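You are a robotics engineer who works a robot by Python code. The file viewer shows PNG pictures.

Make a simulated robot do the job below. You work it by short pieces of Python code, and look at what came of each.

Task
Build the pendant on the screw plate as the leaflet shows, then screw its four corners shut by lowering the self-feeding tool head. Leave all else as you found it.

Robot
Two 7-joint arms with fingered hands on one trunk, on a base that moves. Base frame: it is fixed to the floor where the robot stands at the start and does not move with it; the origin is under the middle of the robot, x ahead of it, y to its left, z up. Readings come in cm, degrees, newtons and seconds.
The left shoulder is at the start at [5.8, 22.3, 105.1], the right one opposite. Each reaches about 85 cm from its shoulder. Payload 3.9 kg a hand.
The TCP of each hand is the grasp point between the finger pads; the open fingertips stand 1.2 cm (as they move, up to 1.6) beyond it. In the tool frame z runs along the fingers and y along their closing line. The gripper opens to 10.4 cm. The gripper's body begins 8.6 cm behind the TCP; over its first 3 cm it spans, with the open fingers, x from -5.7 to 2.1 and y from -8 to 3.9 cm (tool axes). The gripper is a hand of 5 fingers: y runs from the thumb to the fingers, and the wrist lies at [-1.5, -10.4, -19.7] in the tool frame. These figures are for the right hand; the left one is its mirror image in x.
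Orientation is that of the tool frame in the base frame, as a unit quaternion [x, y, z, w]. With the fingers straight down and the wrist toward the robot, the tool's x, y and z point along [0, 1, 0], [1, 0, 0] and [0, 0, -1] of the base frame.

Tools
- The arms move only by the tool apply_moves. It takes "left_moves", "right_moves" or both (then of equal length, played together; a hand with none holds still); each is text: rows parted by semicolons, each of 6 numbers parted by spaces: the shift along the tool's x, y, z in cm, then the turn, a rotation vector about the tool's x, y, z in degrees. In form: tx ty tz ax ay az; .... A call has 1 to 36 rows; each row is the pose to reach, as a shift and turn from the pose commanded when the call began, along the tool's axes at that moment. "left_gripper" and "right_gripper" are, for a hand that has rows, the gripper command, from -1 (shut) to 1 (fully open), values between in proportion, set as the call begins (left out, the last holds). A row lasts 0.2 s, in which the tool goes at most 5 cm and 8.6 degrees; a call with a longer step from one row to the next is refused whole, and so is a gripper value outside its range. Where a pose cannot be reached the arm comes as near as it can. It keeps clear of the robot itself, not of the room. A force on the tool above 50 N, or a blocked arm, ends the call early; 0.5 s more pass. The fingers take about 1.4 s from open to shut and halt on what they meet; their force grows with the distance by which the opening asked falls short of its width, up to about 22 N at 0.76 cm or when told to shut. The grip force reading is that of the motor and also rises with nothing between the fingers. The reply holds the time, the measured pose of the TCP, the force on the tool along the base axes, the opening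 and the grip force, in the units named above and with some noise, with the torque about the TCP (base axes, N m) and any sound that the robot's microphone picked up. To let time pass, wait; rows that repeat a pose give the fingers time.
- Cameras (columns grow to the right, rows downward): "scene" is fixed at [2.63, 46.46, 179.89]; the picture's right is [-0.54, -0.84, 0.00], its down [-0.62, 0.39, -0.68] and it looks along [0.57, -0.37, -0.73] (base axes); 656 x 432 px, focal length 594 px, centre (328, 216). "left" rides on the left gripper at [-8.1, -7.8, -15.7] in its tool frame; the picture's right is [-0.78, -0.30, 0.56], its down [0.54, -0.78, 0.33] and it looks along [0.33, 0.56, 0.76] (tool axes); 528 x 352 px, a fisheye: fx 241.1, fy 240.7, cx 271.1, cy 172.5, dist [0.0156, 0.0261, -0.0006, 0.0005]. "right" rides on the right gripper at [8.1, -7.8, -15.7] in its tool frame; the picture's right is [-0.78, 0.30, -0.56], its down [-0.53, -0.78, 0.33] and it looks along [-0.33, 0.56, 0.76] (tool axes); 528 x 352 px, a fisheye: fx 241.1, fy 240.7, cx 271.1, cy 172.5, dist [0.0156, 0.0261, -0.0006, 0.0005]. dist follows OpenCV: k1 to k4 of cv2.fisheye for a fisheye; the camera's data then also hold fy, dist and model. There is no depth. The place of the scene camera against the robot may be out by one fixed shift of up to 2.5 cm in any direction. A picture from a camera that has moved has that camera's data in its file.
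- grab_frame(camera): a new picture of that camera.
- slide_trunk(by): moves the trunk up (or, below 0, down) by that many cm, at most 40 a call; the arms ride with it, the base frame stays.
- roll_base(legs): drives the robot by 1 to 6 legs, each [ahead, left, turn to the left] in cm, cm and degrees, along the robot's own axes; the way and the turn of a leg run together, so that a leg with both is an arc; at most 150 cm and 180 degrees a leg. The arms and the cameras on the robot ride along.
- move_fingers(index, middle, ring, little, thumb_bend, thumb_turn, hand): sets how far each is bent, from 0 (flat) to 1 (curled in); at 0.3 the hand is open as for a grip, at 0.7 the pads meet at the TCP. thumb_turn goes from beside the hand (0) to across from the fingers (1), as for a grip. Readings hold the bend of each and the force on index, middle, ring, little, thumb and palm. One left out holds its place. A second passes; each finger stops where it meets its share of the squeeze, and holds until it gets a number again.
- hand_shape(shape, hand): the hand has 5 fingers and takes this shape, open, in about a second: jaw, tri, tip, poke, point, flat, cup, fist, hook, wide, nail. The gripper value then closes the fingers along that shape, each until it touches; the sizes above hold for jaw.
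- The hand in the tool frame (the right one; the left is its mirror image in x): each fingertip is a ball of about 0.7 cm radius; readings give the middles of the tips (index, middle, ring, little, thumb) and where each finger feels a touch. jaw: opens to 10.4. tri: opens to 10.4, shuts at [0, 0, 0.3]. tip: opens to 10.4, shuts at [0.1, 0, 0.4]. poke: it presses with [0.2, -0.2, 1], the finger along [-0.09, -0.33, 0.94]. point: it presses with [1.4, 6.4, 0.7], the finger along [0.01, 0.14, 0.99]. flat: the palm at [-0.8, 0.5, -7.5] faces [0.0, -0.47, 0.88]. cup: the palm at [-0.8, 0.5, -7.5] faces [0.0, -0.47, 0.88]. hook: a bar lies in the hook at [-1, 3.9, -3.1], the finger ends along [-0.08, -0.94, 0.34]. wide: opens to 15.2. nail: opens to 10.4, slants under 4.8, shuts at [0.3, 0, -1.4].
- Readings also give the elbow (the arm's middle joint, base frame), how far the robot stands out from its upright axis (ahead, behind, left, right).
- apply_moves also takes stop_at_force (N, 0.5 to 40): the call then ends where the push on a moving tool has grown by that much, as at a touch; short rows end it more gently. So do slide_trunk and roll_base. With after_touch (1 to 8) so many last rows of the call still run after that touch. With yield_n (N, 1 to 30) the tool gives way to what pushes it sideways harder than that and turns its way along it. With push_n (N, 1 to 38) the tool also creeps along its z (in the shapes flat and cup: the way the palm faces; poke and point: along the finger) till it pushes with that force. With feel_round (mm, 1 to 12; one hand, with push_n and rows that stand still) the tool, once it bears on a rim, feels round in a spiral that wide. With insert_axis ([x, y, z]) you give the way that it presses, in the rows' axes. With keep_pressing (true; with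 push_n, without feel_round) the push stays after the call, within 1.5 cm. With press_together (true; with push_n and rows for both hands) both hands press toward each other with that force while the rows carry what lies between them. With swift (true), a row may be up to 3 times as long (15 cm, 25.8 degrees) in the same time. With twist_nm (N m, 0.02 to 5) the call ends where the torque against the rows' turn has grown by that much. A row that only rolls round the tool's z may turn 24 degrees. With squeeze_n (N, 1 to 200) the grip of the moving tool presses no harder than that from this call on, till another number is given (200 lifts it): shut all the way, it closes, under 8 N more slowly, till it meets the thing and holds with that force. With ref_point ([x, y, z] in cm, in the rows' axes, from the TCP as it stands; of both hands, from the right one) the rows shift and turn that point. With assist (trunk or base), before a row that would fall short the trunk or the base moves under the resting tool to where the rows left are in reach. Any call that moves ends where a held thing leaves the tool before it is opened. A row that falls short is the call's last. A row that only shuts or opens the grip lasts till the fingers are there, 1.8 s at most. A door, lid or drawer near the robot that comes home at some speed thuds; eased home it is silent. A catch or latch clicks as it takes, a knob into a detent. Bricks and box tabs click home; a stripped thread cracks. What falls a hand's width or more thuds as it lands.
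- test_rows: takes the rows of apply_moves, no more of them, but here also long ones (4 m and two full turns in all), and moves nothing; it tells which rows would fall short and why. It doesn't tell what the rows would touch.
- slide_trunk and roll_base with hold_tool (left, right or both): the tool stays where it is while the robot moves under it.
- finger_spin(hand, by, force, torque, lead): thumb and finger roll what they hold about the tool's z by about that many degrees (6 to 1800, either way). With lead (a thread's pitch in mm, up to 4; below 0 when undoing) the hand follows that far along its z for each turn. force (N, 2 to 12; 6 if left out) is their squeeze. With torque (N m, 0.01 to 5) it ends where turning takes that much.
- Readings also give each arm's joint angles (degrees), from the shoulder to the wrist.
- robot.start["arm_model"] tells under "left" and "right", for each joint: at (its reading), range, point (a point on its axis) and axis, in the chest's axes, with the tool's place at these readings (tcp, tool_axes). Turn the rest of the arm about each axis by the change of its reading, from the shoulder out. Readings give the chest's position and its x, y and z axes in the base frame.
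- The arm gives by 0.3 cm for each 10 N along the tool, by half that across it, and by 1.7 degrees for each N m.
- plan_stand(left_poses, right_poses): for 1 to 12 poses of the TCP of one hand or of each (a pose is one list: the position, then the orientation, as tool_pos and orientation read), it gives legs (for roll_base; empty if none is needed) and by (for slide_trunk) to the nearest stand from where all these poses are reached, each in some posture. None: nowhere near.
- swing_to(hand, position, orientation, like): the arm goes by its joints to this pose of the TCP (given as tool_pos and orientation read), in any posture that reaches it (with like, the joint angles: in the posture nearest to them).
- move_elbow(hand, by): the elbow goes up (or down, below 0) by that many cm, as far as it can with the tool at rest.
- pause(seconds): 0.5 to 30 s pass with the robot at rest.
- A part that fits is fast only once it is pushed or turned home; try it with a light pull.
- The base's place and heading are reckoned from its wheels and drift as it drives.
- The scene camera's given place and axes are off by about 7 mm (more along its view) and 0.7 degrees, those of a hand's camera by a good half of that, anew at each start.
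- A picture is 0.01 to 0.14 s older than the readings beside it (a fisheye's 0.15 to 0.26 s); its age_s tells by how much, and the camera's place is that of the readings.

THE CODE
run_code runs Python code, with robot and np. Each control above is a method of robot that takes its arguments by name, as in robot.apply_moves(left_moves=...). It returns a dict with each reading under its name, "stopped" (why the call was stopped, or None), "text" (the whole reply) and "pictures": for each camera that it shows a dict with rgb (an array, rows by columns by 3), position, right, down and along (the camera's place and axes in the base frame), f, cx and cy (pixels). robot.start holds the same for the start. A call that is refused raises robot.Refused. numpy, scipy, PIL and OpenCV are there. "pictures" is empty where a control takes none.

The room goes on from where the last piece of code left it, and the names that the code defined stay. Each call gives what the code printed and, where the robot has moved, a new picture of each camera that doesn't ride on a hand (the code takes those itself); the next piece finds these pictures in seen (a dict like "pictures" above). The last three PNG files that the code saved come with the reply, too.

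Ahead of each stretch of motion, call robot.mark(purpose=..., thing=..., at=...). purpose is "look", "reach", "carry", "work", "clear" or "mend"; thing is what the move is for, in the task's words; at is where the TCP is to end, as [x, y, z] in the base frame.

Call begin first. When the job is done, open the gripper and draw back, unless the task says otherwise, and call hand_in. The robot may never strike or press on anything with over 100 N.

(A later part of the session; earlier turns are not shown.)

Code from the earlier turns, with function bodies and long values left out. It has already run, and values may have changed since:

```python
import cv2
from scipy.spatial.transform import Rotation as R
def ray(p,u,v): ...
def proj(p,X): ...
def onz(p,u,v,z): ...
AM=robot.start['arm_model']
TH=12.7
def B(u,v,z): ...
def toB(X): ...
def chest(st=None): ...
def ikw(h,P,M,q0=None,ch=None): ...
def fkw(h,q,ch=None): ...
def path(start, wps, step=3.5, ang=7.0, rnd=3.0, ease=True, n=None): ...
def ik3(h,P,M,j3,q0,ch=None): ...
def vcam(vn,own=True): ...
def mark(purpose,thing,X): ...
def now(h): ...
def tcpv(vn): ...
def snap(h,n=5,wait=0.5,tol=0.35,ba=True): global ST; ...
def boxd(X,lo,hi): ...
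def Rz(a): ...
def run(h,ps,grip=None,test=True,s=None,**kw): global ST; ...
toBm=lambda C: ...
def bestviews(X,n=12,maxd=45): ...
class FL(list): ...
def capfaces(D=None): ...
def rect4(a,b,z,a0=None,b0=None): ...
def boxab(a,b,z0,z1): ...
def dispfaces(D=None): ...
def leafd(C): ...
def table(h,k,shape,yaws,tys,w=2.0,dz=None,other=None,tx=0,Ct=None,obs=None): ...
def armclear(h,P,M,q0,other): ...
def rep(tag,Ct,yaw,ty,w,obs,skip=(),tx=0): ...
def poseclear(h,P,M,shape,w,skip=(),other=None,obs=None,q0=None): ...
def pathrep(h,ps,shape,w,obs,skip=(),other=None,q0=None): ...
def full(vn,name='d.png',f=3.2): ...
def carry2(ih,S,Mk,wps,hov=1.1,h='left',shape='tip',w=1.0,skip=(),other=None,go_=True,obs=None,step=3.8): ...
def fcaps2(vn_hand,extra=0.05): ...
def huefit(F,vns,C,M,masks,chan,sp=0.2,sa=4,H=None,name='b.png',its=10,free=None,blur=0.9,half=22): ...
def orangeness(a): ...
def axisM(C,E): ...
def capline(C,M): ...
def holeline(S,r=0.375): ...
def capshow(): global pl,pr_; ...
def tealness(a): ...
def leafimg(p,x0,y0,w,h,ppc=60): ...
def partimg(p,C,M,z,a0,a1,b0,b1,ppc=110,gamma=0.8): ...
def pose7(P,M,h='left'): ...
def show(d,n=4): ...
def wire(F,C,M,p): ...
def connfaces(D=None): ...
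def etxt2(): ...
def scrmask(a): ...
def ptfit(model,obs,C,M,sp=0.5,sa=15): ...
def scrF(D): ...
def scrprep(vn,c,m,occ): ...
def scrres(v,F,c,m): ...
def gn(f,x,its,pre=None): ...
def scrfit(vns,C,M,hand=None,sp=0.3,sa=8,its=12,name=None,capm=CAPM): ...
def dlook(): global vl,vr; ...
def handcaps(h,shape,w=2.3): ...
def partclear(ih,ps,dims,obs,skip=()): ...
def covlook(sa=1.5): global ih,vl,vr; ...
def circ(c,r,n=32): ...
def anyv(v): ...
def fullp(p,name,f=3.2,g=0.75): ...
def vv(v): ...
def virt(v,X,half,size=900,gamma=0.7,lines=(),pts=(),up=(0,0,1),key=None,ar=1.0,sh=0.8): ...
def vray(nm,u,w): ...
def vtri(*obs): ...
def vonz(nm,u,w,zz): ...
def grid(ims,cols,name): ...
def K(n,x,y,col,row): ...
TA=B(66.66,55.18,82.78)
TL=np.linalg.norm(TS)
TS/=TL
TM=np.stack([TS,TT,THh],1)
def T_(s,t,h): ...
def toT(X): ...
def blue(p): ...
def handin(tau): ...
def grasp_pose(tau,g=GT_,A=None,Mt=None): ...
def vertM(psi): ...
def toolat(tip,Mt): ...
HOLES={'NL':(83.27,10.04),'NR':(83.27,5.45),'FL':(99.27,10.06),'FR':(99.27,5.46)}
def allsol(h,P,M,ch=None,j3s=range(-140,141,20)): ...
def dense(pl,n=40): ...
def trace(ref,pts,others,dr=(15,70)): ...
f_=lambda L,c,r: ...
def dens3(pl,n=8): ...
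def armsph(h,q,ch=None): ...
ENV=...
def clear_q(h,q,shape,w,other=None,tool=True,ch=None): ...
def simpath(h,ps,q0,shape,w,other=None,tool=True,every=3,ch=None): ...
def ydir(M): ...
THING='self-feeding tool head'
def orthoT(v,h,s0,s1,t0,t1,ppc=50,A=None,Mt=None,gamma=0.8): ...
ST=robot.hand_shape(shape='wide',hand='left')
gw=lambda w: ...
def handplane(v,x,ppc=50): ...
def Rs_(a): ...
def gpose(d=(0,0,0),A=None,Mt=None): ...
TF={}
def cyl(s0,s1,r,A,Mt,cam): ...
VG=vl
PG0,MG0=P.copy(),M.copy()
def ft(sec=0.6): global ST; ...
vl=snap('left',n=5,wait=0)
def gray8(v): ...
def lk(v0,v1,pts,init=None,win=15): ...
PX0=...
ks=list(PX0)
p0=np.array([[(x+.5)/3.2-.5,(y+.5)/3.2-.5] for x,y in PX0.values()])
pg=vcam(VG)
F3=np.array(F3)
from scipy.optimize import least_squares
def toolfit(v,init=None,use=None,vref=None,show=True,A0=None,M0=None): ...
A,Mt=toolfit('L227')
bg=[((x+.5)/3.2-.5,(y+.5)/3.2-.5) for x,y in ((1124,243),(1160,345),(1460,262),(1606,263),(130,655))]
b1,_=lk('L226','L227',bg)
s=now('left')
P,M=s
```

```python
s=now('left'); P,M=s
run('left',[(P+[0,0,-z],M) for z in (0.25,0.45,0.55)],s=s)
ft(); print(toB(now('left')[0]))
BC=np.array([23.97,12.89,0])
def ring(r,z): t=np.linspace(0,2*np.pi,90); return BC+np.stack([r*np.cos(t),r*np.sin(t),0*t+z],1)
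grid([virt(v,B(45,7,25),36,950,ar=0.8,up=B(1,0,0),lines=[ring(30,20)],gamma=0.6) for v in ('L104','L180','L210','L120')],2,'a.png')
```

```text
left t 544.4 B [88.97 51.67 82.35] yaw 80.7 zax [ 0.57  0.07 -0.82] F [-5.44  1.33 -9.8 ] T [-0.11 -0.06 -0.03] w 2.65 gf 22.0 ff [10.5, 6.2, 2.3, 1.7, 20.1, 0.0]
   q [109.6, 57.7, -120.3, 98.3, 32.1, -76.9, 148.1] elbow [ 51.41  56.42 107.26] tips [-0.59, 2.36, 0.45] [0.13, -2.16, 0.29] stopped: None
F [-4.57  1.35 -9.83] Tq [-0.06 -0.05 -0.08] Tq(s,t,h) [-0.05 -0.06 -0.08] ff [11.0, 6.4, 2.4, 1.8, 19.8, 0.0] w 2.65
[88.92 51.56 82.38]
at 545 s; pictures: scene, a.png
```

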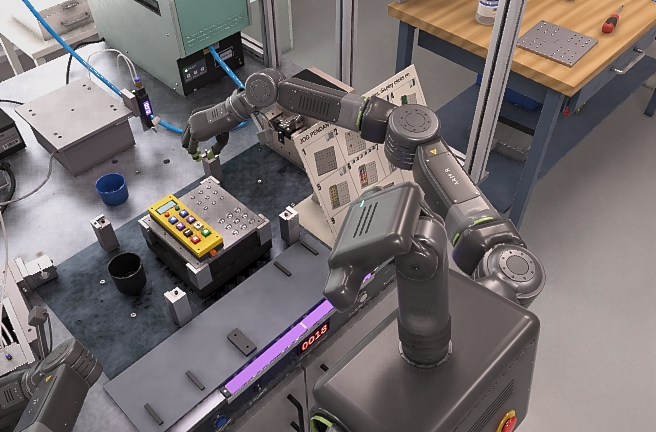

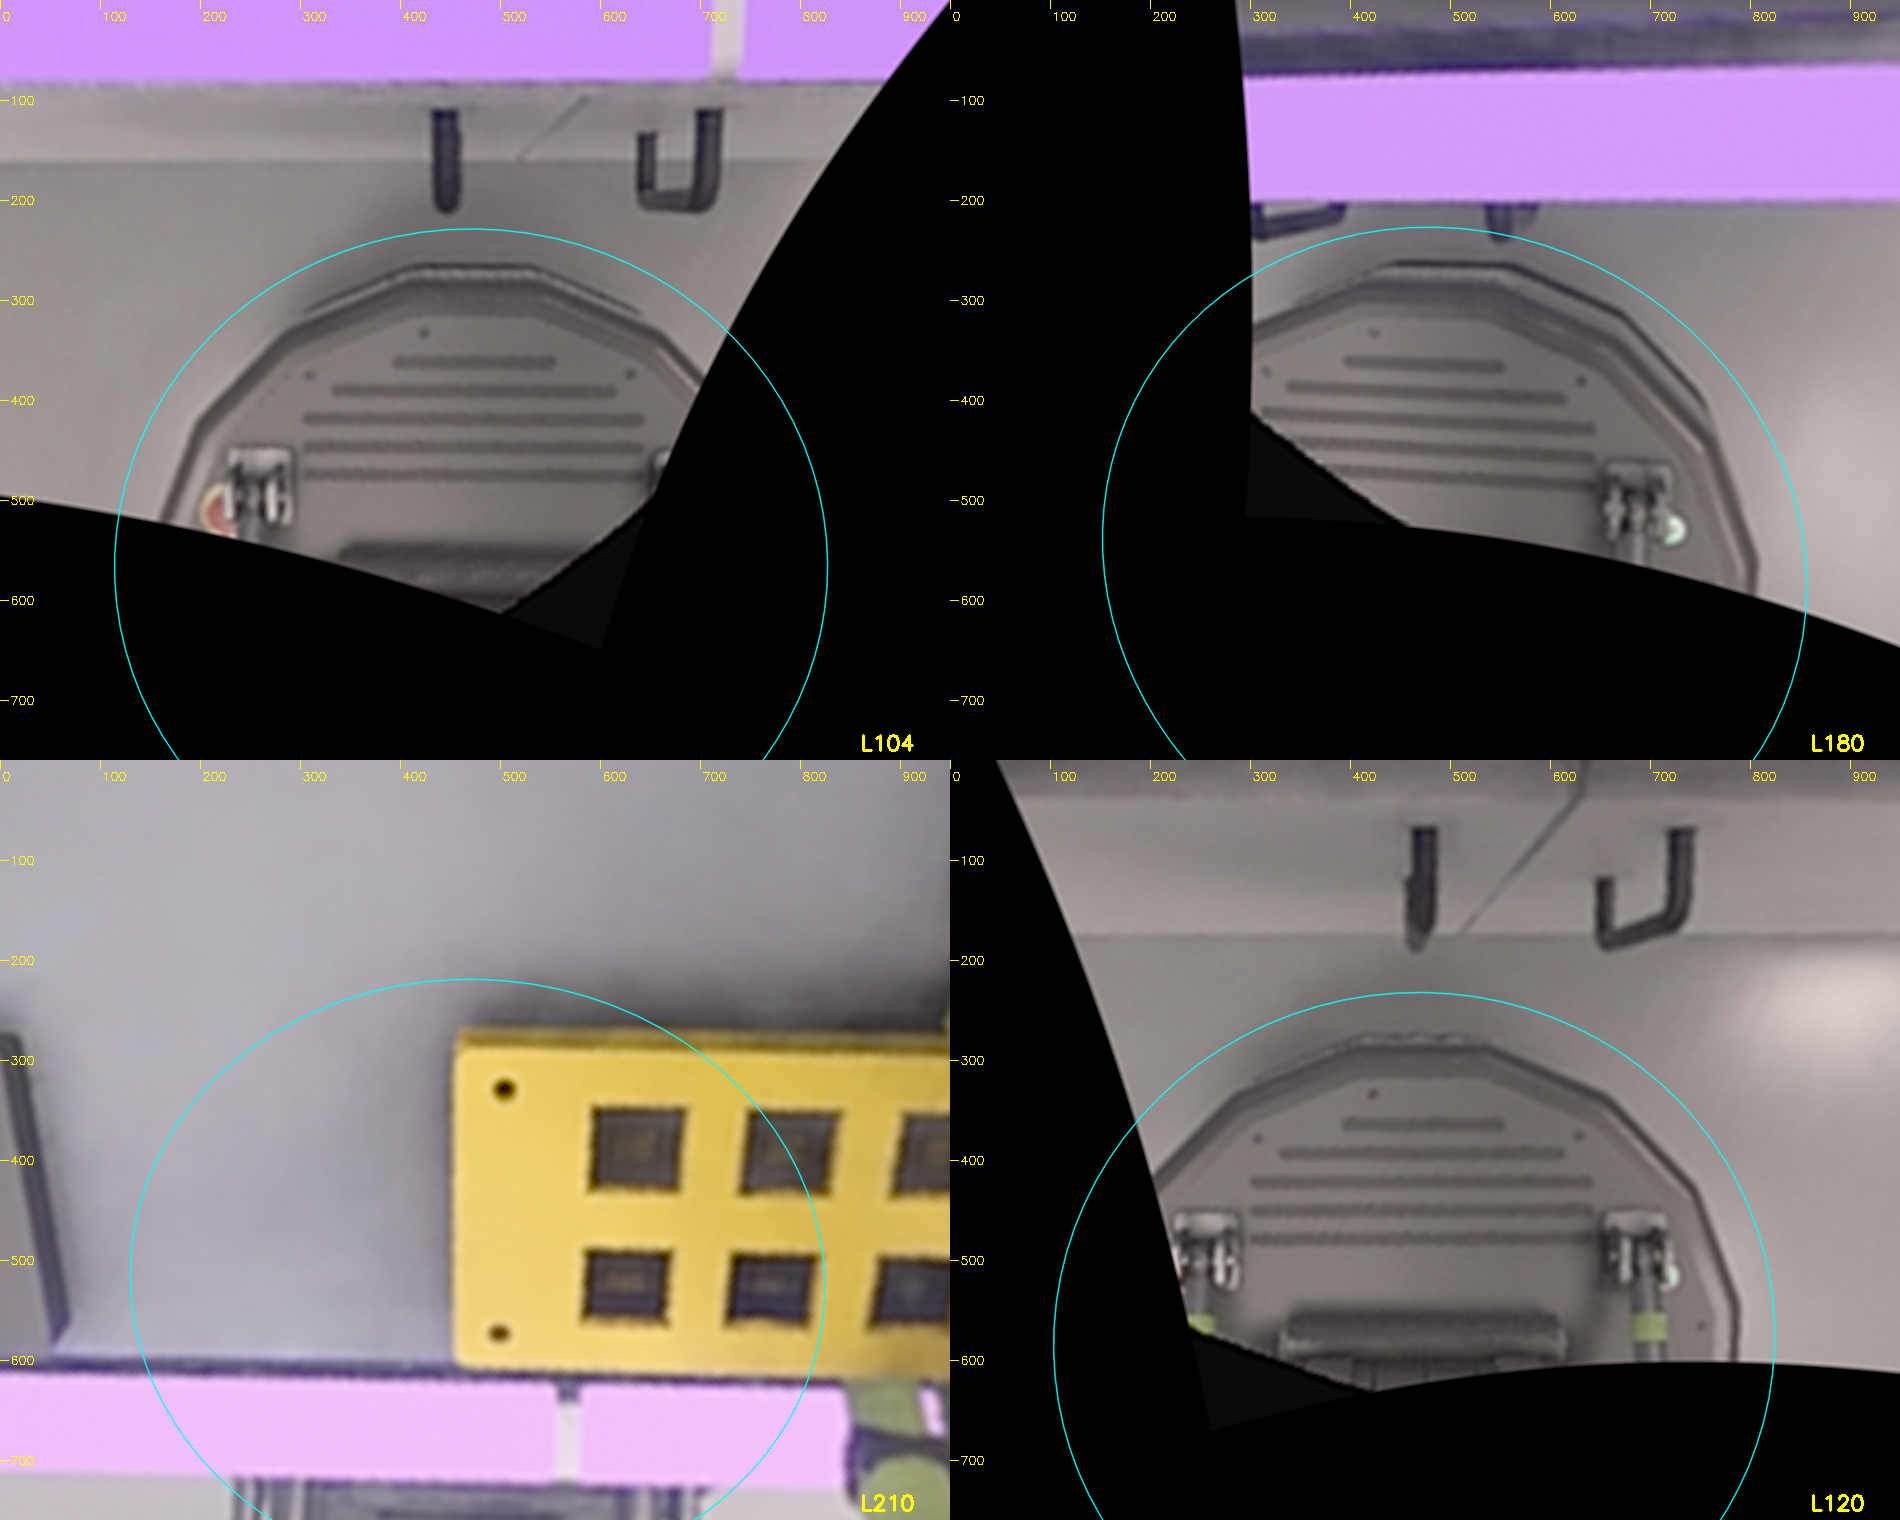

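```python
vl=snap('left',n=5,wait=0); A,Mt=toolfit(vl)
print([np.round((A+Mt@np.array(q)-T_(*q))@TM,2) for q in ((0,0,0),(24,0,0),(50,-8,0),(62.6,0,0))])
CH_now=chest(); BC=np.r_[ST['robot x, y, heading'][:2],0]; HD0=ST['robot x, y, heading'][2]; print(toB(BC),toB(CH_now[0]))
def chest_at(u,v,th,dz=0,back=0):
    Rr=Rz(TH+th-HD0); cp,cR=CH_now; f=np.array([np.cos(np.radians(TH+th)),np.sin(np.radians(TH+th)),0])
    return B(u,v,0)+Rr@(cp-BC)+[0,0,dz]-back*f,Rr@cR
def rin(rho,pi_):
    M0=np.array([[0,1,0],[1,0,0],[0,0,-1.]])
    return R.from_rotvec([0,-np.radians(pi_),0]).as_matrix()@Rs_(rho)@M0
GR_=np.array([47,-10.8,-0.3]); RIN=rin(15,6)
print('wrist',GR_+RIN@[-1.5,-10.4,-19.7],'cam',GR_+RIN@[8.1,-7.8,-15.7])
PR,MR=TA+TM@GR_,TM@RIN; PL,ML=now('left'); qL=np.array(ST['left_joint angles']); qR=np.array(ST['right_joint angles'])
def marg(h,q): rg=np.array(AM[h]['range']); return min((q-rg[:,0]).min(),(rg[:,1]-q).min())
for (u,v,th) in ((27,7.3,45),(27,12,40),(27,17,35),(27,22,30),(27,27,25),(27,32,20),(27,22,40)):
    q=qL.copy()
    for f in np.linspace(0,1,8): 
        ch=chest_at(26.2+(u-26.2)*f,7.3+(v-7.3)*f,th*f); q,e=ikw('left',PL,ML,q,ch)
    print((u,v,th),'L',np.round(q).astype(int),round(e,2),np.round(toB(fkw('left',q,ch)[2][3])),{k:round(float(x),1) for k,x in show(clear_q('left',q,'jaw',4,None,False,ch),3).items()},'cord',round(clear_q('left',q,'jaw',4,None,True,ch)['cord'],1))
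    for q,m in allsol('right',PR,MR,ch,j3s=(-100,-70,-40)):
        if q[5]<0: print('      R',np.round(q).astype(int),round(m),np.round(toB(fkw('right',q,ch)[2][3])))
```

```text
L228 landmarks 0 TCP [88.92 51.56 82.38] yaw 80.66 zax [0.5687, 0.0732] VD [0. 0. 0. 0. 0. 0.] F [-3.54  1.11 -9.7 ] w 2.65
res [0.1 0.3 0.2 0.1 0.  0.1 0.1 0.1 0.1 0.1 0.  0.1] shift [-0.1  -0.13 -0.15] rot [ 0.04  0.38 -0.14]
[array([-0.03, -0.26,  0.04]), array([-0.03, -0.1 ,  0.06]), array([0.02, 0.07, 0.08]), array([-0.03,  0.16,  0.08])]
[26.21  7.3   0.  ] [ 28.72   7.53 105.56]
wrist [ 34.71 -17.35  17.15] cam [37.44 -7.04 16.05]
(27, 7.3, 45) L [  96  -17 -109   34   44  -53  122] 0.02 [ 45.  41. 102.] {'bench': -0.9, 'wallL': 4.5, 'tray': 9.0} cord 10.5
      R [  97   21 -100   24   63  -52   76] 22 [ 76.  11. 103.]
      R [ 91  21 -70  24  38 -56  72] 22 [ 76.  11. 101.]
      R [ 86  17 -40  24  13 -59  65] 22 [75. 12. 99.]
(27, 12, 40) L [  98  -10 -110   50   41  -63  132] 0.0 [ 47.  48. 104.] {'bench': -0.9, 'wallL': 4.5, 'tray': 9.0} cord 5.1
      R [  98   23 -100   32   61  -52   78] 30 [ 77.  11. 104.]
      R [ 90  22 -70  32  38 -58  72] 30 [ 76.  11. 100.]
      R [ 83  18 -40  32  15 -62  64] 30 [75. 12. 97.]
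(27, 17, 35) L [ 100   -6 -110   60   40  -72  139] 0.0 [ 49.  53. 104.] {'bench': -0.9, 'wallL': 4.5, 'tray': 9.0} cord 0.6
      R [  98   24 -100   37   61  -52   78] 35 [ 77.  11. 104.]
      R [ 89  23 -70  38  39 -59  71] 36 [ 76.  11. 100.]
      R [ 81  18 -40  37  16 -63  61] 35 [75. 13. 96.]
(27, 22, 30) L [ 101   -4 -110   67   40  -80  145] 0.02 [ 51.  57. 105.] {'bench': -0.9, 'wallL': 3.1, 'tray': 9.0} cord -2.8
      R [  98   24 -100   40   61  -50   76] 38 [ 76.  12. 104.]
      R [ 88  23 -70  40  40 -58  69] 38 [ 75.  12. 100.]
      R [ 80  17 -40  40  18 -63  58] 38 [74. 14. 96.]
(27, 27, 25) L [ 101   -3 -110   72   41  -86  149] 0.01 [ 54.  61. 105.] {'bench': -0.9, 'wallL': -0.2, 'tray': 9.0} cord -2.6
      R [  98   23 -100   41   63  -48   73] 39 [ 75.  13. 104.]
      R [ 88  22 -70  41  42 -56  65] 39 [74. 13. 99.]
      R [ 80  16 -40  41  20 -62  55] 39 [73. 15. 96.]
(27, 32, 20) L [ 101   -3 -109   74   42  -92  153] 0.01 [ 57.  63. 105.] {'wallL': -2.9, 'bench': -0.9, 'tray': 9.0} cord -0.0
      R [  98   21 -100   40   66  -46   68] 38 [ 73.  15. 104.]
      R [ 89  20 -70  40  44 -54  60] 38 [ 73.  15. 100.]
      R [ 80  15 -40  40  23 -60  50] 38 [72. 17. 96.]
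(27, 22, 40) L [  98  -19 -109   52   40  -73  137] 0.0 [ 48.  53. 103.] {'bench': -0.9, 'wallL': 4.5, 'tray': 9.0} cord 0.6
      R [  99   44 -100   58   55  -54   85] 47 [ 79.   9. 104.]
      R [ 85  43 -70  59  40 -63  76] 52 [78.  9. 99.]
      R [ 72  36 -40  59  24 -69  64] 46 [77. 11. 94.]
at 545 s; pictures: none, as the robot has not moved
```

```python
PL,ML=now('left'); GL_=(PL-TA)@TM; LIN=TM.T@ML; print(np.round(GL_,2))
def hands(A,Mt): return (A+Mt@GL_,Mt@LIN),(A+Mt@GR_,Mt@RIN)
def eul(a,p,r): return Rz(TH+a)@R.from_rotvec([0,np.radians(p),0]).as_matrix()@Rs_(r)
A_0=np.degrees(np.arctan2(toB(TS)[1],toB(TS)[0])); print(A_0)
TSP=[(s_,0,0,2.0) for s_ in np.arange(1,24,2.)]+[(s_,t_,0,2.6) for s_ in np.arange(26,41,2.5) for t_ in (-7.2,-3,1)]+[(s_,5,0,1.6) for s_ in (29,33,37,41,45,48)]+[(s_,-8.5,0,2.5) for s_ in (43,46,48.5)]+[(46,t_,0,2.6) for t_ in (-11,-13.5,-15.7)]+[(s_,0,0,1.2) for s_ in (43,46,49,52)]+[(s_,0,0,0.5) for s_ in (55,58,60,62.2)]
TSP=np.array(TSP)
ENV.update(feeder=((128,-55,0),(160,-12,125)),sensor=((122,-12,0),(134,0,100)),pedestal=((126,-2,0),(150,18,93)),bluecup=((114,7,0),(121,14,86.5)),postFR=((107,-12.5,0),(111,-8,89.5)),psu=((131,24,0),(160,56,95)))
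def both_eval(A,Mt,qL,qR,ch):
    (Pl,Ml),(Pr,Mr)=hands(A,Mt); qL,el=ikw('left',Pl,Ml,qL,ch); qR,er=ikw('right',Pr,Mr,qR,ch); d={}
    Ct=A+TSP[:,:3]@Mt.T; Rt=TSP[:,3]; Cb=toBm(Ct)
    for k,b in ENV.items(): d['T'+k]=(boxd(Cb,*b)-Rt).min()
    d['Tleaf']=(leafd(Ct)-Rt).min()
    Cl,Rl=armsph('left',qL,ch); Cr_,Rr=armsph('right',qR,ch)
    pd=lambda C1,R1,C2,R2:(np.linalg.norm(C1[:,None]-C2[None],axis=2)-R1[:,None]-R2[None]).min()
    d['LR']=pd(Cl,Rl,Cr_,Rr); d['LT']=pd(Cl[:9],Rl[:9],Ct,Rt); d['RT']=pd(Cr_[:9],Rr[:9],Ct,Rt)
    for nm,C,Rr_1 in (('L',Cl,Rl),('R',Cr_,Rr)):
        Cb=toBm(C)
        for k,b in ENV.items(): d[nm+k]=(boxd(Cb,*b)-Rr_1).min()
        d[nm+'leaf']=(leafd(C)-Rr_1).min()
    return qL,qR,el,er,d
def simboth(seq,qL,qR,ch,every=3,show_=True):
    worst={}; mm=99; me=0
    for i,(A,Mt) in enumerate(seq):
        qL,qR,el,er,d=both_eval(A,Mt,qL,qR,ch); me=max(me,el,er); mm=min(mm,marg('left',qL),marg('right',qR))
        if show_ and (i%every==0 or i==len(seq)-1): print(i,'tip',np.round(toB(A+Mt[:,0]*TL)).astype(int),'L',np.round(qL).astype(int),round(el,1),'R',np.round(qR).astype(int),round(er,1),{k:round(float(v),1) for k,v in show(d,3).items()})
        for k,v in d.items(): worst[k]=min(worst.get(k,99),v)
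    return qL,qR,mm,me,worst
CP_=np.array([35,-4,0.])
def tpose(c,Mt): return c-Mt@CP_,Mt
def tseq(start,wps,step=2.5,ang=5,rnd=3,n=None,ease=True):
    c=lambda A,Mt:(A+Mt@CP_,Mt)
    return [tpose(P,M) for P,M in path(c(*start),[c(*w) for w in wps],step,ang,rnd,ease,n)]
def vpose(u,v,z,psi): Mt=vertM(psi); return toolat(B(u,v,z),Mt),Mt
# working poses at stand B
for (bv,bth,dz) in ((7,0,15),(0,0,15),(0,10,15),(7,0,8)):
  ch=chest_at(27,bv,bth,dz,back=dz*0.15)
  for psi in (200,220,240):
    out=[]
    for k in ('NL','FR'):
        qL_,qR_,el,er,d=both_eval(*vpose(*HOLES[k],92,psi),np.array([120,20,-80,70,80,-70,-20.]),np.array([80,10,-60,80,-40,-60,0.]),ch)
        out.append('%s L%s %.1f R%s %.1f %s'%(k,np.round(qL_).astype(int),el,np.round(qR_).astype(int),er,{k:round(float(v),1) for k,v in show({k:v for k,v in d.items() if k!='Tpend' and k!='Tfixt'},2).items()}))
    print((bv,bth,dz),psi); print('    '+'\n    '.join(out))
```

```text
[22.55  0.2  -0.39]
-9.737896398521213
(7, 0, 15) 200
    NL L[124  30 -77  97  73 -61 -24] 0.0 R[100  -6 -90  92  43 -93 -89] 0.0 {'TpostL': 6.6, 'LR': 6.7}
    FR L[119   6 -75  48  81 -52 -55] 0.0 R[ 106   -4 -101   64   55  -66 -106] 0.0 {'LR': 7.2, 'Tbench': 11.4}
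(7, 0, 15) 220
    NL L[131  22 -84  96  63 -74  -2] 0.0 R[ 110    7 -100  111   49  -74  -91] 0.0 {'LR': 6.1, 'TpostL': 6.6}
    FR L[123  -1 -85  45  66 -57 -28] 0.0 R[ 123    6 -123   84   67  -38 -106] 0.0 {'LR': 6.5, 'Tbench': 11.4}
(7, 0, 15) 240
    NL L[135  12 -90  87  61 -88  12] 0.0 R[ 131   16 -121  122   47  -40  -90] 0.0 {'LR': 5.5, 'TpostL': 6.6}
    FR L[125 -18 -91  19  61 -64 -19] 0.0 R[ 135    8 -144   92   92   -6 -134] 0.0 {'LR': 6.8, 'Tbench': 11.4}
(0, 0, 15) 200
    NL L[122  40 -74 101  79 -61 -32] 0.0 R[ 99 -18 -89  76  41 -91 -92] 0.0 {'TpostL': 6.6, 'LR': 6.9}
    FR L[118  16 -74  55  84 -53 -59] 0.0 R[ 103  -18  -97   45   54  -65 -112] 0.0 {'LR': 7.6, 'Tbench': 11.4}
(0, 0, 15) 220
    NL L[129  33 -83 102  65 -73  -7] 0.0 R[108  -5 -98  98  49 -75 -93] 0.0 {'LR': 6.3, 'TpostL': 6.6}
    FR L[123  11 -84  56  66 -58 -29] 0.0 R[ 119   -4 -118   73   70  -43 -110] 0.0 {'LR': 6.8, 'Tbench': 11.4}
(0, 0, 15) 240
    NL L[134  23 -90  95  60 -87   9] 0.0 R[ 128    4 -116  112   52  -43  -91] 0.0 {'LR': 5.5, 'TpostL': 6.6}
    FR L[126   0 -92  44  59 -67 -12] 0.0 R[ 133   -2 -141   84   95   -9 -132] 0.0 {'LR': 6.9, 'Tbench': 11.4}
(0, 10, 15) 200
    NL L[120  28 -73  92  81 -57 -38] 0.0 R[ 97  -7 -88  85  40 -98 -88] 0.0 {'TpostL': 6.6, 'LR': 6.8}
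    FR L[118  -3 -70  34  90 -52 -73] 0.0 R[ 103   -2  -96   61   50  -72 -104] 0.0 {'LR': 7.2, 'Tbench': 11.4}
(0, 10, 15) 220
    NL L[128  22 -82  93  66 -67 -11] 0.0 R[105   6 -95 106  47 -83 -90] 0.0 {'LR': 6.3, 'TpostL': 6.6}
    FR L[122  -7 -80  36  72 -52 -41] 0.0 R[ 116   12 -112   84   60  -52 -105] 0.0 {'LR': 6.7, 'Tbench': 11.4}
(0, 10, 15) 240
    NL L[133  12 -88  87  61 -81   6] 0.0 R[ 121   18 -111  120   49  -55  -93] 0.0 {'LR': 5.8, 'TpostL': 6.6}
    FR L[125 -21 -90  18  66 -58 -25] 0.4 R[ 137   10 -145   95   63  -12 -100] 0.0 {'LR': 5.9, 'Tbench': 11.4}
(7, 0, 8) 200
    NL L[130  27 -73  88  81 -67 -30] 0.0 R[107  -6 -85  93  50 -97 -91] 0.0 {'TpostL': 6.6, 'LR': 7.1}
    FR L[126   0 -71  33  86 -58 -64] 0.0 R[ 112   -3  -96   66   59  -71 -110] 0.0 {'LR': 7.4, 'Tbench': 11.4}
(7, 0, 8) 220
    NL L[136  19 -81  87  70 -77  -9] 0.0 R[118   8 -93 111  59 -77 -95] 0.0 {'LR': 6.6, 'TpostL': 6.6}
    FR L[130  -8 -81  28  72 -60 -40] 0.0 R[ 128    9 -116   85   76  -44 -115] 0.0 {'LR': 7.3, 'Tbench': 11.4}
(7, 0, 8) 240
    NL L[141   9 -87  78  66 -90   4] 0.0 R[ 140   18 -116  122   65  -39 -101] 0.0 {'LR': 6.2, 'TpostL': 6.6}
    FR L[132 -21 -89  11  66 -64 -27] 1.3 R[ 138   16 -132   93  105  -19 -152] 0.0 {'LR': 6.3, 'Tbench': 11.4}
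at 545 s; pictures: none, as the robot has not moved
```

```python
SA=(27,17,35); chA=chest_at(*SA); chA2=chest_at(*SA,15,back=2.2)
q=np.array(ST['left_joint angles'])
for f in np.linspace(0,1,8): q,e=ikw('left',PL,ML,q,chest_at(26.2+0.8*f,7.3+9.7*f,35*f))
qLA=q; qRA,e,m=ik3('right',*hands(TA,TM)[1],-80,[90,23,-80,38,45,-56,73],chA); print(np.round(qLA),np.round(qRA))
c0=TA+TM@CP_; print(toB(c0))
w1=tpose(c0+[0,0,4],TM); w2=tpose(B(93,41,93),eul(A_0-8,8,4))
seq=tseq((TA,TM),[w1,w2]); qa,qb,mm,me,wo=simboth(seq,qLA,qRA,chA); print(mm,me,show(wo,6))
w2b=(w2[0]+[0,0,15],w2[1])
for (tu,tv,psi) in ((79,40,245),(82,36,240)):
    wv=vpose(tu,tv,97,psi)
    seq=tseq(w2b,[wv],ang=5.5); print(len(seq))
    qa2,qb2,mm,me,wo=simboth(seq,qa,qb,chA2); print(mm,me,show(wo,6))
    rel=Rz(-35)@(B(tu,tv,0)-B(27,17,0))+B(27,7,0); print('after base',toB(rel))
```

```text
[ 100.   -6. -110.   60.   40.  -72.  139.] [ 92.  24. -80.  37.  46. -56.  74.]
[100.48  45.32  82.77]
0 tip [128  45  84] L [ 101   -6 -110   61   40  -72  138] 0.0 R [ 93  24 -80  38  46 -57  73] 0.0 {'Tbench': 0.8, 'Tpsu': 2.5, 'Rpend': 4.3}
3 tip [126  42  88] L [ 108   -2 -107   72   45  -78  134] 0.0 R [ 95  33 -79  56  47 -69  81] 0.0 {'TwallL': 4.4, 'Tbench': 5.1, 'Tpsu': 5.3}
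6 tip [121  37  89] L [ 115    2 -105   83   50  -83  129] 0.0 R [ 96  43 -76  76  50 -80  92] 0.0 {'Tcup': 2.7, 'TwallL': 4.4, 'Rpend': 6.6}
7 tip [120  36  89] L [ 116    3 -104   84   50  -83  128] 0.0 R [ 96  44 -76  77  50 -81  93] 0.0 {'Tcup': 2.5, 'TwallL': 4.5, 'Rpend': 6.8}
16.908890933379435 0.013016568112349872 {'Tbench': np.float64(0.79), 'Tcup': np.float64(2.52), 'Tpsu': np.float64(2.54), 'Rpend': np.float64(4.31), 'TwallL': np.float64(4.37), 'LwallL': np.float64(6.62)}
23
0 tip [120  36 104] L [ 116    2 -105   79   50  -80  123] 0.0 R [ 96  41 -76  73  51 -80  93] 0.0 {'TwallL': 3.8, 'LR': 7.7, 'LwallL': 9.2}
3 tip [115  32 103] L [ 123    5 -106   81   52  -76  106] 0.0 R [ 92  47 -71  87  53 -84 113] 0.0 {'TwallL': 0.2, 'LR': 7.7, 'LwallL': 9.3}
6 tip [110  30 101] L [ 128    6 -106   81   54  -71   89] 0.0 R [ 87  51 -67  99  56 -87 135] 0.0 {'TwallL': -1.4, 'LR': 7.7, 'LwallL': 10.0}
9 tip [104  29  99] L [ 133    6 -106   80   58  -66   70] 0.0 R [ 83  51 -64 110  56 -88 157] 0.0 {'TwallL': -0.8, 'LR': 7.7, 'Rleaf': 9.1}
12 tip [98 30 97] L [ 137    5 -105   78   63  -61   51] 0.0 R [  61   36  -37  118   42 -105  168] 0.0 {'TwallL': 1.9, 'LR': 7.7, 'Rleaf': 10.7}
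15 tip [91 32 96] L [ 140    4 -103   75   69  -58   31] 0.0 R [  47   15  -22  125   21 -111  167] 1.7 {'TwallL': 6.4, 'Rtray': 8.8, 'Rbench': 9.5}
18 tip [85 35 96] L [ 143    3 -100   74   76  -57   11] 0.0 R [  38  -17  -16  127  -13 -111  159] 1.9 {'Rbench': 9.6, 'LR': 10.0, 'Rtray': 11.5}
21 tip [80 40 97] L [145   2 -97  73  82 -58  -6] 0.0 R [  40  -17  -20  128  -10 -111  168] 4.5 {'LR': 9.4, 'Rbench': 9.8, 'Rtray': 11.5}
22 tip [79 40 97] L [145   2 -97  73  83 -58  -8] 0.0 R [  41  -17  -20  128   -9 -111  168] 5.1 {'LR': 9.3, 'Rbench': 9.8, 'Rtray': 11.5}
3.8684274687611264 5.116833438228502 {'TwallL': np.float64(-1.43), 'Rbench': np.float64(6.83), 'Rtray': np.float64(7.14), 'LR': np.float64(7.66), 'Rleaf': np.float64(8.7), 'LwallL': np.float64(9.13)}
after base [82.79 -3.99  0.  ]
24
0 tip [120  36 104] L [ 116    2 -105   79   50  -80  123] 0.0 R [ 96  41 -76  73  51 -80  93] 0.0 {'TwallL': 3.8, 'LR': 7.7, 'LwallL': 9.2}
3 tip [116  32 103] L [ 122    4 -106   80   51  -75  107] 0.0 R [ 92  48 -72  86  53 -84 112] 0.0 {'TwallL': 0.6, 'LR': 7.7, 'LwallL': 9.4}
6 tip [111  29 101] L [ 127    4 -106   80   53  -70   90] 0.0 R [ 87  52 -68  98  55 -86 133] 0.0 {'TwallL': -0.6, 'LR': 7.7, 'Rleaf': 10.0}
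9 tip [106  27  99] L [ 132    4 -106   78   56  -65   73] 0.0 R [ 83  54 -65 109  55 -87 155] 0.0 {'TwallL': 0.1, 'LR': 7.7, 'Rleaf': 8.8}
12 tip [100  27  98] L [ 136    2 -105   75   61  -59   54] 0.0 R [ 67  46 -45 118  47 -97 170] 0.0 {'TwallL': 2.9, 'LR': 7.7, 'Rleaf': 8.0}
15 tip [95 28 96] L [ 139    0 -103   71   68  -55   34] 0.0 R [  50   24  -23  124   27 -111  170] 0.9 {'TwallL': 7.5, 'LR': 8.6, 'Rfixt': 9.7}
18 tip [89 31 96] L [ 141   -2 -100   68   75  -54   13] 0.0 R [  41    2  -18  128    4 -111  170] 2.3 {'Rbench': 6.7, 'Rtray': 6.7, 'LR': 10.4}
21 tip [84 35 97] L [142  -4 -97  65  82 -54  -7] 0.0 R [  40  -15  -16  129  -12 -111  167] 2.9 {'Rbench': 9.2, 'LR': 9.8, 'Rtray': 10.8}
23 tip [82 36 97] L [143  -5 -95  65  85 -55 -14] 0.0 R [  41  -15  -15  129  -11 -111  167] 4.9 {'Rbench': 9.3, 'LR': 9.4, 'Rtray': 10.8}
2.0636618419029844 4.857265428792838 {'TwallL': np.float64(-0.64), 'Rbench': np.float64(6.65), 'Rtray': np.float64(6.74), 'LR': np.float64(7.66), 'Rleaf': np.float64(7.97), 'LwallL': np.float64(9.2)}
after base [82.95 -8.98  0.  ]
at 545 s; pictures: none, as the robot has not moved
```

```python
def flip(q): q=np.array(q,float); q[4]-=180*np.sign(q[4]); q[5]*=-1; q[6]-=180*np.sign(q[6]); return q
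qRA2=flip(qRA); print(np.round(qRA2))
w1=tpose(c0+[0,0,4.5],TM); w2=tpose(B(94,40,96),eul(A_0-3,10,2))
seq=tseq((TA,TM),[w1,w2]); qa,qb,mm,me,wo=simboth(seq,qLA,qRA2,chA); print(mm,me,show(wo,6))
w2b=(w2[0]+[0,0,15],w2[1])
for mid,(tu,tv,psi) in (((B(86,34,118),(-38,48,30)),(80,37,245)),((B(88,33,118),(-45,45,42)),(81,35,240))):
    wv=vpose(tu,tv,97,psi); wm=tpose(mid[0],eul(*mid[1]))
    seq=tseq(w2b,[wm,wv],ang=5.5,rnd=10); print(len(seq))
    qa2,qb2,mm,me,wo=simboth(seq,qa,qb,chA2); print(mm,me,{k:round(float(v),1) for k,v in show(wo,6).items()})
    print('elbows',toB(fkw('left',qa2,chA2)[2][3]),toB(fkw('right',qb2,chA2)[2][3]))
    rel=Rz(-35)@(B(tu,tv,0)-B(27,17,0))+B(27,10,0); print('after base',toB(rel))
    chB=chest_at(27,10,0,15,back=2.2)
    seq=tseq(vpose(*toB(rel)[:2],97,psi-35),[vpose(*HOLES['NR'],94,205),vpose(*HOLES['NL'],94,205),vpose(*HOLES['FL'],94,205),vpose(*HOLES['FR'],94,205)],rnd=0.1)
    _,_,mm,me,wo=simboth(seq,qa2,qb2,chB); print(mm,me,{k:round(float(v),1) for k,v in show(wo,6).items()})
```

```text
[  92.   24.  -80.   37. -134.   56. -106.]
0 tip [128  45  84] L [ 101   -6 -110   61   40  -72  138] 0.0 R [  93   24  -80   38 -134   57 -107] 0.0 {'Tbench': 0.8, 'Tpsu': 2.5, 'Rpend': 4.3}
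3 tip [127  43  88] L [ 108   -4 -106   68   46  -79  133] 0.0 R [  97   30  -78   49 -131   67 -106] 0.0 {'Tpsu': 4.3, 'TwallL': 5.4, 'Tbench': 5.9}
6 tip [123  39  91] L [ 116   -3 -102   75   54  -87  127] 0.0 R [  99   39  -76   64 -126   77 -102] 0.0 {'Tcup': 5.8, 'TpostFL': 6.2, 'Rpend': 7.3}
8 tip [121  38  91] L [ 118   -3 -100   76   56  -90  125] 0.0 R [  99   41  -75   68 -124   80 -100] 0.0 {'Tcup': 5.8, 'TpostFL': 6.7, 'LT': 7.0}
16.90206436065448 0.009915258493365858 {'Tbench': np.float64(0.76), 'Tpsu': np.float64(2.54), 'Rpend': np.float64(4.3), 'TwallL': np.float64(4.49), 'Tcup': np.float64(5.74), 'TpostFL': np.float64(6.25)}
24
0 tip [121  37 106] L [ 118   -4 -101   71   56  -87  119] 0.0 R [  99   39  -74   63 -124   79 -101] 0.0 {'LT': 7.3, 'LR': 7.7, 'TwallL': 7.8}
3 tip [117  32 104] L [ 124   -4 -101   71   57  -85  103] 0.0 R [  95   49  -70   80 -119   83  -82] 0.0 {'TwallL': 5.9, 'LT': 7.3, 'LR': 7.7}
6 tip [112  28 102] L [ 129   -6 -101   70   59  -82   87] 0.0 R [  89   57  -66   95 -115   83  -61] 0.0 {'TwallL': 5.9, 'LR': 7.7, 'LT': 8.8}
9 tip [107  26 100] L [ 133   -7 -100   67   61  -79   70] 0.0 R [  84   63  -63  108 -112   80  -40] 0.0 {'TwallL': 7.4, 'LR': 7.7, 'Rleaf': 9.4}
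12 tip [101  25  98] L [137  -8 -99  66  63 -74  52] 0.0 R [  81   64  -61  119 -114   79  -15] 0.0 {'LR': 7.7, 'Rleaf': 9.1, 'TwallL': 9.6}
15 tip [94 27 97] L [139  -7 -98  66  66 -69  35] 0.0 R [  80   58  -60  127 -120   82   12] 0.0 {'LR': 7.7, 'Rleaf': 8.1, 'Tcup': 10.9}
18 tip [88 31 96] L [140  -5 -95  67  70 -65  17] 0.0 R [  80   46  -60  131 -128   90   37] 0.0 {'LR': 7.7, 'Rleaf': 9.7, 'LT': 11.6}
21 tip [82 35 97] L [142  -3 -92  68  76 -63  -1] 0.0 R [  82   31  -61  130 -136  100   59] 0.0 {'LR': 7.7, 'LT': 11.6, 'RT': 12.6}
23 tip [80 37 97] L [142  -3 -91  69  78 -62  -8] 0.0 R [  82   26  -62  128 -139  103   65] 0.0 {'LR': 7.7, 'LT': 11.6, 'RT': 12.6}
11.821442239623039 0.01700781742150555 {'TwallL': 5.7, 'LT': 7.1, 'LR': 7.7, 'Rleaf': 8.1, 'LwallL': 10.7, 'Tcup': 10.9}
elbows [ 39.14  48.72 141.82] [ 74.29   7.47 111.94]
after base [81.89 -4.02  0.  ]
0 tip [82 -3 97] L [142  -1 -91  72  78 -62  -8] 0.0 R [  83   24  -63  127 -140  104   66] 0.0 {'Tfixt': 7.2, 'LR': 7.7, 'Tpend': 8.3}
3 tip [83  4 95] L [139  13 -92  85  77 -58 -10] 0.0 R [  83   11  -70  114 -148  104   71] 0.0 {'Tpend': 1.8, 'Tfixt': 5.1, 'LR': 7.7}
6 tip [84 10 94] L [137  23 -92  90  78 -55 -16] 0.0 R [  85    0  -72  101 -151  102   72] 0.0 {'Tpend': 1.1, 'Tfixt': 4.5, 'LR': 7.7}
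9 tip [92 10 94] L [132  17 -92  73  82 -51 -29] 0.0 R [  87    0  -71   87 -150   91   64] 0.0 {'Tpend': 1.1, 'Tfixt': 4.5, 'LR': 7.7}
12 tip [99 10 94] L [127   7 -89  48  89 -49 -49] 0.0 R [  89   -4  -70   69 -148   79   56] 0.0 {'Tpend': 1.1, 'Tfixt': 4.5, 'LR': 7.7}
15 tip [99  5 94] L [126  -2 -89  38  90 -49 -50] 0.0 R [  88    4  -69   76 -147   80   54] 0.0 {'Tpend': 1.1, 'Tfixt': 4.5, 'LR': 7.7}
10.483608051793823 0.019455398554048816 {'Tpend': 1.1, 'Tfixt': 4.5, 'LR': 7.7, 'TpostL': 8.0, 'Tleaf': 8.4, 'TpostR': 9.4}
25
0 tip [121  37 106] L [ 118   -4 -101   71   56  -86  120] 0.0 R [  99   39  -74   63 -124   79 -101] 0.0 {'LT': 7.5, 'LR': 7.7, 'TwallL': 7.7}
3 tip [118  31 106] L [ 123   -3 -103   74   53  -82  108] 0.0 R [  94   49  -71   81 -123   81  -79] 0.0 {'TwallL': 5.2, 'LR': 7.7, 'LT': 8.2}
6 tip [115  27 104] L [ 127   -3 -104   76   51  -76   96] 0.0 R [  89   57  -67   96 -123   81  -58] 0.0 {'TwallL': 4.3, 'LR': 7.7, 'LT': 9.7}
9 tip [111  23 103] L [ 131   -3 -104   76   51  -69   82] 0.0 R [  84   62  -65  108 -125   80  -35] 0.0 {'TwallL': 5.1, 'LR': 7.7, 'Rleaf': 9.2}
12 tip [106  21 101] L [ 135   -3 -104   75   53  -62   67] 0.0 R [  80   63  -63  118 -128   81  -12] 0.0 {'TwallL': 7.3, 'LR': 7.7, 'Rleaf': 8.7}
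15 tip [100  22  99] L [ 138   -3 -103   73   60  -56   48] 0.0 R [  78   59  -61  126 -131   86   11] 0.0 {'LR': 7.7, 'Rleaf': 7.8, 'TwallL': 10.6}
18 tip [93 26 97] L [ 141   -3 -101   70   69  -53   25] 0.0 R [  77   48  -60  130 -134   94   33] 0.0 {'LR': 7.7, 'Rleaf': 8.6, 'Tcup': 10.7}
21 tip [86 31 97] L [143  -4 -98  68  79 -54   3] 0.0 R [  78   35  -59  130 -139  103   53] 0.0 {'LR': 7.7, 'LT': 11.6, 'RT': 12.6}
24 tip [81 35 97] L [144  -4 -95  67  85 -56 -11] 0.0 R [  80   25  -59  128 -142  108   65] 0.0 {'LR': 7.6, 'LT': 11.6, 'RT': 12.6}
6.985583001554616 0.01858509793845336 {'TwallL': 4.3, 'LT': 7.5, 'LR': 7.6, 'Rleaf': 7.7, 'LwallL': 10.6, 'Tcup': 10.7}
elbows [ 38.88  47.5  142.64] [ 73.82   7.78 110.48]
after base [81.56 -6.23  0.  ]
0 tip [82 -5 97] L [144  -2 -96  70  84 -55 -11] 0.0 R [  80   23  -60  126 -143  108   66] 0.0 {'Tleaf': 6.7, 'Tfixt': 7.3, 'LR': 7.7}
3 tip [83  2 95] L [143  10 -97  82  82 -53  -9] 0.0 R [  81   12  -66  117 -149  107   69] 0.0 {'Tpend': 3.4, 'Tfixt': 5.5, 'LR': 7.7}
6 tip [83  9 94] L [143  21 -98  91  81 -51 -12] 0.0 R [  82    1  -70  105 -153  105   71] 0.0 {'Tpend': 1.1, 'Tfixt': 4.5, 'LR': 7.7}
9 tip [89 10 94] L [138  19 -99  79  85 -48 -24] 0.0 R [  84   -1  -69   92 -152   96   65] 0.0 {'Tpend': 1.1, 'Tfixt': 4.5, 'LR': 7.7}
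12 tip [97 10 94] L [131  11 -96  58  91 -46 -41] 0.0 R [  86   -3  -68   75 -151   84   57] 0.0 {'Tpend': 1.1, 'Tfixt': 4.5, 'LR': 7.7}
15 tip [99  6 94] L [128   0 -94  40  95 -47 -50] 0.0 R [  86    2  -66   74 -149   81   53] 0.0 {'Tpend': 1.1, 'Tfixt': 4.5, 'LR': 7.7}
16 tip [99  5 94] L [128  -2 -94  38  95 -47 -50] 0.0 R [  86    3  -66   76 -149   81   53] 0.0 {'Tpend': 1.1, 'Tfixt': 4.5, 'LR': 7.7}
6.899929263146134 0.016033237071506633 {'Tpend': 1.1, 'Tfixt': 4.5, 'Tleaf': 6.7, 'LR': 7.7, 'TpostL': 8.0, 'TpostR': 8.4}
at 545 s; pictures: none, as the robot has not moved
```

```python
ENV['presenter']=((98,-45,0),(122,-22,98))
ch0=chest(); BC=np.r_[ST['robot x, y, heading'][:2],0]
def ride(P,M,a,b):   # pose at stand a -> pose at stand b (u,v,th)
    Rr=Rz(b[2]-a[2]); return B(b[0],b[1],0)+Rr@(P-B(a[0],a[1],0)),Rr@M
S0_=(*toB(BC)[:2],HD0-TH); print(S0_)
Pr0,Mr0=now('right'); qR=np.array(ST['right_joint angles'])
oth=armsph('left',np.array(ST['left_joint angles']))
Pp,Mp=ride(B(102,26,104),TM@RIN,SA,S0_); print(toB(Pp))
q2,e,m=ik3('right',Pp,Mp,-85,qRA2); print(np.round(q2),e,m,toB(fkw('right',q2)[2][3]))
for P1,M1 in ((B(92,-12,111),Mr0),(B(94,-12,112),Rz(-25)@Mr0),(B(90,-14,114),Rz(-25)@Mr0)):
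    ps=path((Pr0,Mr0),[(Pr0+B(-1.5,-0.5,6),Mr0),(P1,M1)]); o=simpath('right',ps,qR,'jaw',2,oth,tool=False,every=4); q1=o[-1][0]
    for f in np.linspace(0,1,11):
        q=q1*(1-f)+q2*f; P,M,_=fkw('right',q); print('   ',round(f,1),np.round(toB(P)),toB(M[:,2]),{k:round(float(v),1) for k,v in show(clear_q('right',q,'jaw',2,oth,False),3).items()})
for f in np.linspace(0,1,6):
    ch=chest_at(26.2+0.8*f,7.3+9.7*f,35*f); ql,e=ikw('left',PL,ML,qLA,ch)
    print(round(f,1),np.round(toB(fkw('right',q2,ch)[0])),{k:round(float(v),1) for k,v in show(clear_q('right',q2,'jaw',9,armsph('left',ql,ch),True,ch),3).items()})
```

```text
(np.float64(26.205426785007276), np.float64(7.297369869728648), -0.5999999999999996)
[ 92.43 -29.04 104.  ]
[ 116.   50.  -85.   81. -121.   84. -102.] 0.006741154460013547 30.67863335667093 [ 54.   -38.66 111.52]
0 [100.4  -5.6  97.7] [111  25 -94  50 121 -50 -50] 0.0 [ 62. -27. 111.] {'leaf': 3.6, 'fixt': 6.9, 'postFR': 9.0}
4 [ 94.1 -10.3 108.5] [123  36 -94  63 121 -59 -42] 0.0 [ 58. -33. 116.] {'leaf': 9.4, 'presenter': 14.1, 'fixt': 18.4}
6 [ 92. -12. 111.] [126  39 -94  65 121 -62 -41] 0.01 [ 56. -34. 117.] {'leaf': 9.1, 'presenter': 15.6, 'fixt': 21.1}
    0.0 [ 92. -12. 111.] [ 0.34  0.06 -0.94] {'leaf': 9.1, 'presenter': 15.6, 'fixt': 21.1}
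    0.1 [ 99. -18. 114.] [ 0.7  -0.23 -0.68] {'leaf': 9.9, 'presenter': 15.0, 'feeder': 24.5}
    0.2 [103. -22. 121.] [ 0.89 -0.41 -0.21] {'leaf': 8.0, 'presenter': 19.6, 'feeder': 22.2}
    0.3 [103. -22. 129.] [ 0.88 -0.36  0.31] {'leaf': 9.8, 'presenter': 18.8, 'feeder': 22.8}
    0.4 [101. -18. 134.] [ 0.71 -0.07  0.7 ] {'leaf': 13.9, 'presenter': 21.1, 'feeder': 26.3}
    0.5 [ 97. -12. 134.] [0.47 0.36 0.81] {'leaf': 13.9, 'presenter': 25.2, 'bench': 26.9}
    0.6 [ 94.  -7. 129.] [0.26 0.76 0.59] {'leaf': 13.4, 'presenter': 24.6, 'bench': 26.6}
    0.7 [ 92.  -6. 120.] [0.15 0.98 0.14] {'leaf': 10.5, 'presenter': 18.7, 'pend': 24.1}
    0.8 [ 92. -10. 111.] [ 0.15  0.91 -0.38] {'leaf': 7.0, 'presenter': 12.6, 'fixt': 17.6}
    0.9 [ 93. -18. 105.] [ 0.22  0.58 -0.78] {'leaf': 5.6, 'presenter': 6.7, 'postR': 18.4}
    1.0 [ 92. -29. 104.] [ 0.25  0.11 -0.96] {'leaf': 5.0, 'presenter': 6.4, 'bench': 21.6}
0 [100.4  -5.6  97.7] [111  25 -94  50 121 -50 -50] 0.0 [ 62. -27. 111.] {'leaf': 3.6, 'fixt': 6.9, 'postFR': 9.0}
4 [ 95.5 -10.3 109.2] [ 130   34 -105   68  109  -50  -16] 0.0 [ 57. -32. 119.] {'leaf': 10.5, 'presenter': 14.5, 'fixt': 19.0}
6 [ 94. -12. 112.] [ 136   35 -108   71  105  -53   -6] 0.0 [ 55. -32. 121.] {'leaf': 10.8, 'presenter': 16.0, 'fixt': 22.2}
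    0.0 [ 94. -12. 112.] [ 0.33 -0.09 -0.94] {'leaf': 10.8, 'presenter': 16.0, 'fixt': 22.2}
    0.1 [100. -15. 117.] [ 0.7  -0.3  -0.65] {'leaf': 11.7, 'presenter': 18.3, 'feeder': 24.5}
    0.2 [102. -16. 124.] [ 0.91 -0.37 -0.18] {'leaf': 9.2, 'presenter': 21.7, 'feeder': 23.7}
    0.3 [102. -15. 130.] [ 0.92 -0.24  0.3 ] {'leaf': 10.1, 'presenter': 19.8, 'feeder': 24.8}
    0.4 [ 99. -11. 133.] [0.77 0.07 0.64] {'leaf': 13.5, 'presenter': 21.0, 'feeder': 27.9}
    0.5 [ 96.  -6. 131.] [0.53 0.47 0.71] {'leaf': 14.7, 'presenter': 24.3, 'bench': 28.0}
    0.6 [ 93.  -4. 126.] [0.32 0.81 0.49] {'leaf': 13.5, 'presenter': 24.0, 'pend': 26.8}
    0.7 [ 92.  -4. 118.] [0.2  0.98 0.06] {'leaf': 8.8, 'presenter': 18.4, 'pend': 21.7}
    0.8 [ 92. -10. 110.] [ 0.19  0.89 -0.42] {'leaf': 6.2, 'presenter': 12.2, 'fixt': 16.6}
    0.9 [ 93. -18. 105.] [ 0.24  0.57 -0.79] {'leaf': 5.5, 'presenter': 6.6, 'postR': 18.4}
    1.0 [ 92. -29. 104.] [ 0.25  0.11 -0.96] {'leaf': 5.0, 'presenter': 6.4, 'bench': 21.6}
0 [100.4  -5.6  97.5] [110  25 -94  50 121 -50 -50] 0.0 [ 62. -27. 111.] {'leaf': 3.5, 'fixt': 6.7, 'postFR': 8.8}
4 [ 95.1  -9.5 107.4] [ 127   35 -102   68  113  -51  -25] 0.0 [ 57. -32. 117.] {'leaf': 9.3, 'presenter': 13.8, 'fixt': 17.1}
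8 [ 90. -14. 114.] [ 141   42 -108   79  104  -56   -4] 0.01 [ 52. -35. 121.] {'leaf': 9.4, 'presenter': 17.8, 'fixt': 24.6}
    0.0 [ 90. -14. 114.] [ 0.33 -0.09 -0.94] {'leaf': 9.4, 'presenter': 17.8, 'fixt': 24.6}
    0.1 [ 96. -17. 119.] [ 0.71 -0.29 -0.64] {'leaf': 14.1, 'presenter': 20.1, 'feeder': 28.1}
    0.2 [ 99. -18. 126.] [ 0.91 -0.37 -0.17] {'leaf': 11.4, 'presenter': 24.7, 'feeder': 27.1}
    0.3 [ 99. -16. 132.] [ 0.91 -0.26  0.32] {'leaf': 11.4, 'presenter': 22.7, 'feeder': 28.1}
    0.4 [ 97. -12. 135.] [0.75 0.05 0.66] {'leaf': 14.4, 'presenter': 23.6, 'bench': 29.0}
    0.5 [ 94.  -7. 133.] [0.51 0.45 0.74] {'leaf': 16.6, 'presenter': 26.5, 'bench': 28.5}
    0.6 [ 91.  -4. 128.] [0.31 0.8  0.51] {'leaf': 14.8, 'presenter': 25.6, 'bench': 28.1}
    0.7 [ 91.  -5. 120.] [0.2  0.98 0.08] {'leaf': 9.3, 'presenter': 19.6, 'pend': 23.2}
    0.8 [ 92. -10. 111.] [ 0.2   0.89 -0.4 ] {'leaf': 6.7, 'presenter': 13.1, 'fixt': 17.7}
    0.9 [ 93. -18. 106.] [ 0.25  0.57 -0.78] {'leaf': 5.6, 'presenter': 7.1, 'postR': 18.7}
    1.0 [ 92. -29. 104.] [ 0.25  0.11 -0.96] {'leaf': 5.0, 'presenter': 6.4, 'bench': 21.6}
0.0 [ 93. -28. 104.] {'leaf': 3.8, 'presenter': 5.5, 'postR': 19.6}
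0.2 [ 97. -18. 104.] {'presenter': 4.3, 'leaf': 6.8, 'fixt': 15.4}
0.4 [100.  -7. 104.] {'leaf': 8.5, 'presenter': 9.2, 'fixt': 13.0}
0.6 [102.   4. 104.] {'leaf': 7.3, 'pend': 9.5, 'fixt': 13.0}
0.8 [102.  15. 104.] {'leaf': 5.9, 'pend': 10.9, 'fixt': 13.4}
1.0 [102.  26. 104.] {'leaf': 8.1, 'blue': 9.6, 'white': 12.8}
at 545 s; pictures: none, as the robot has not moved
```

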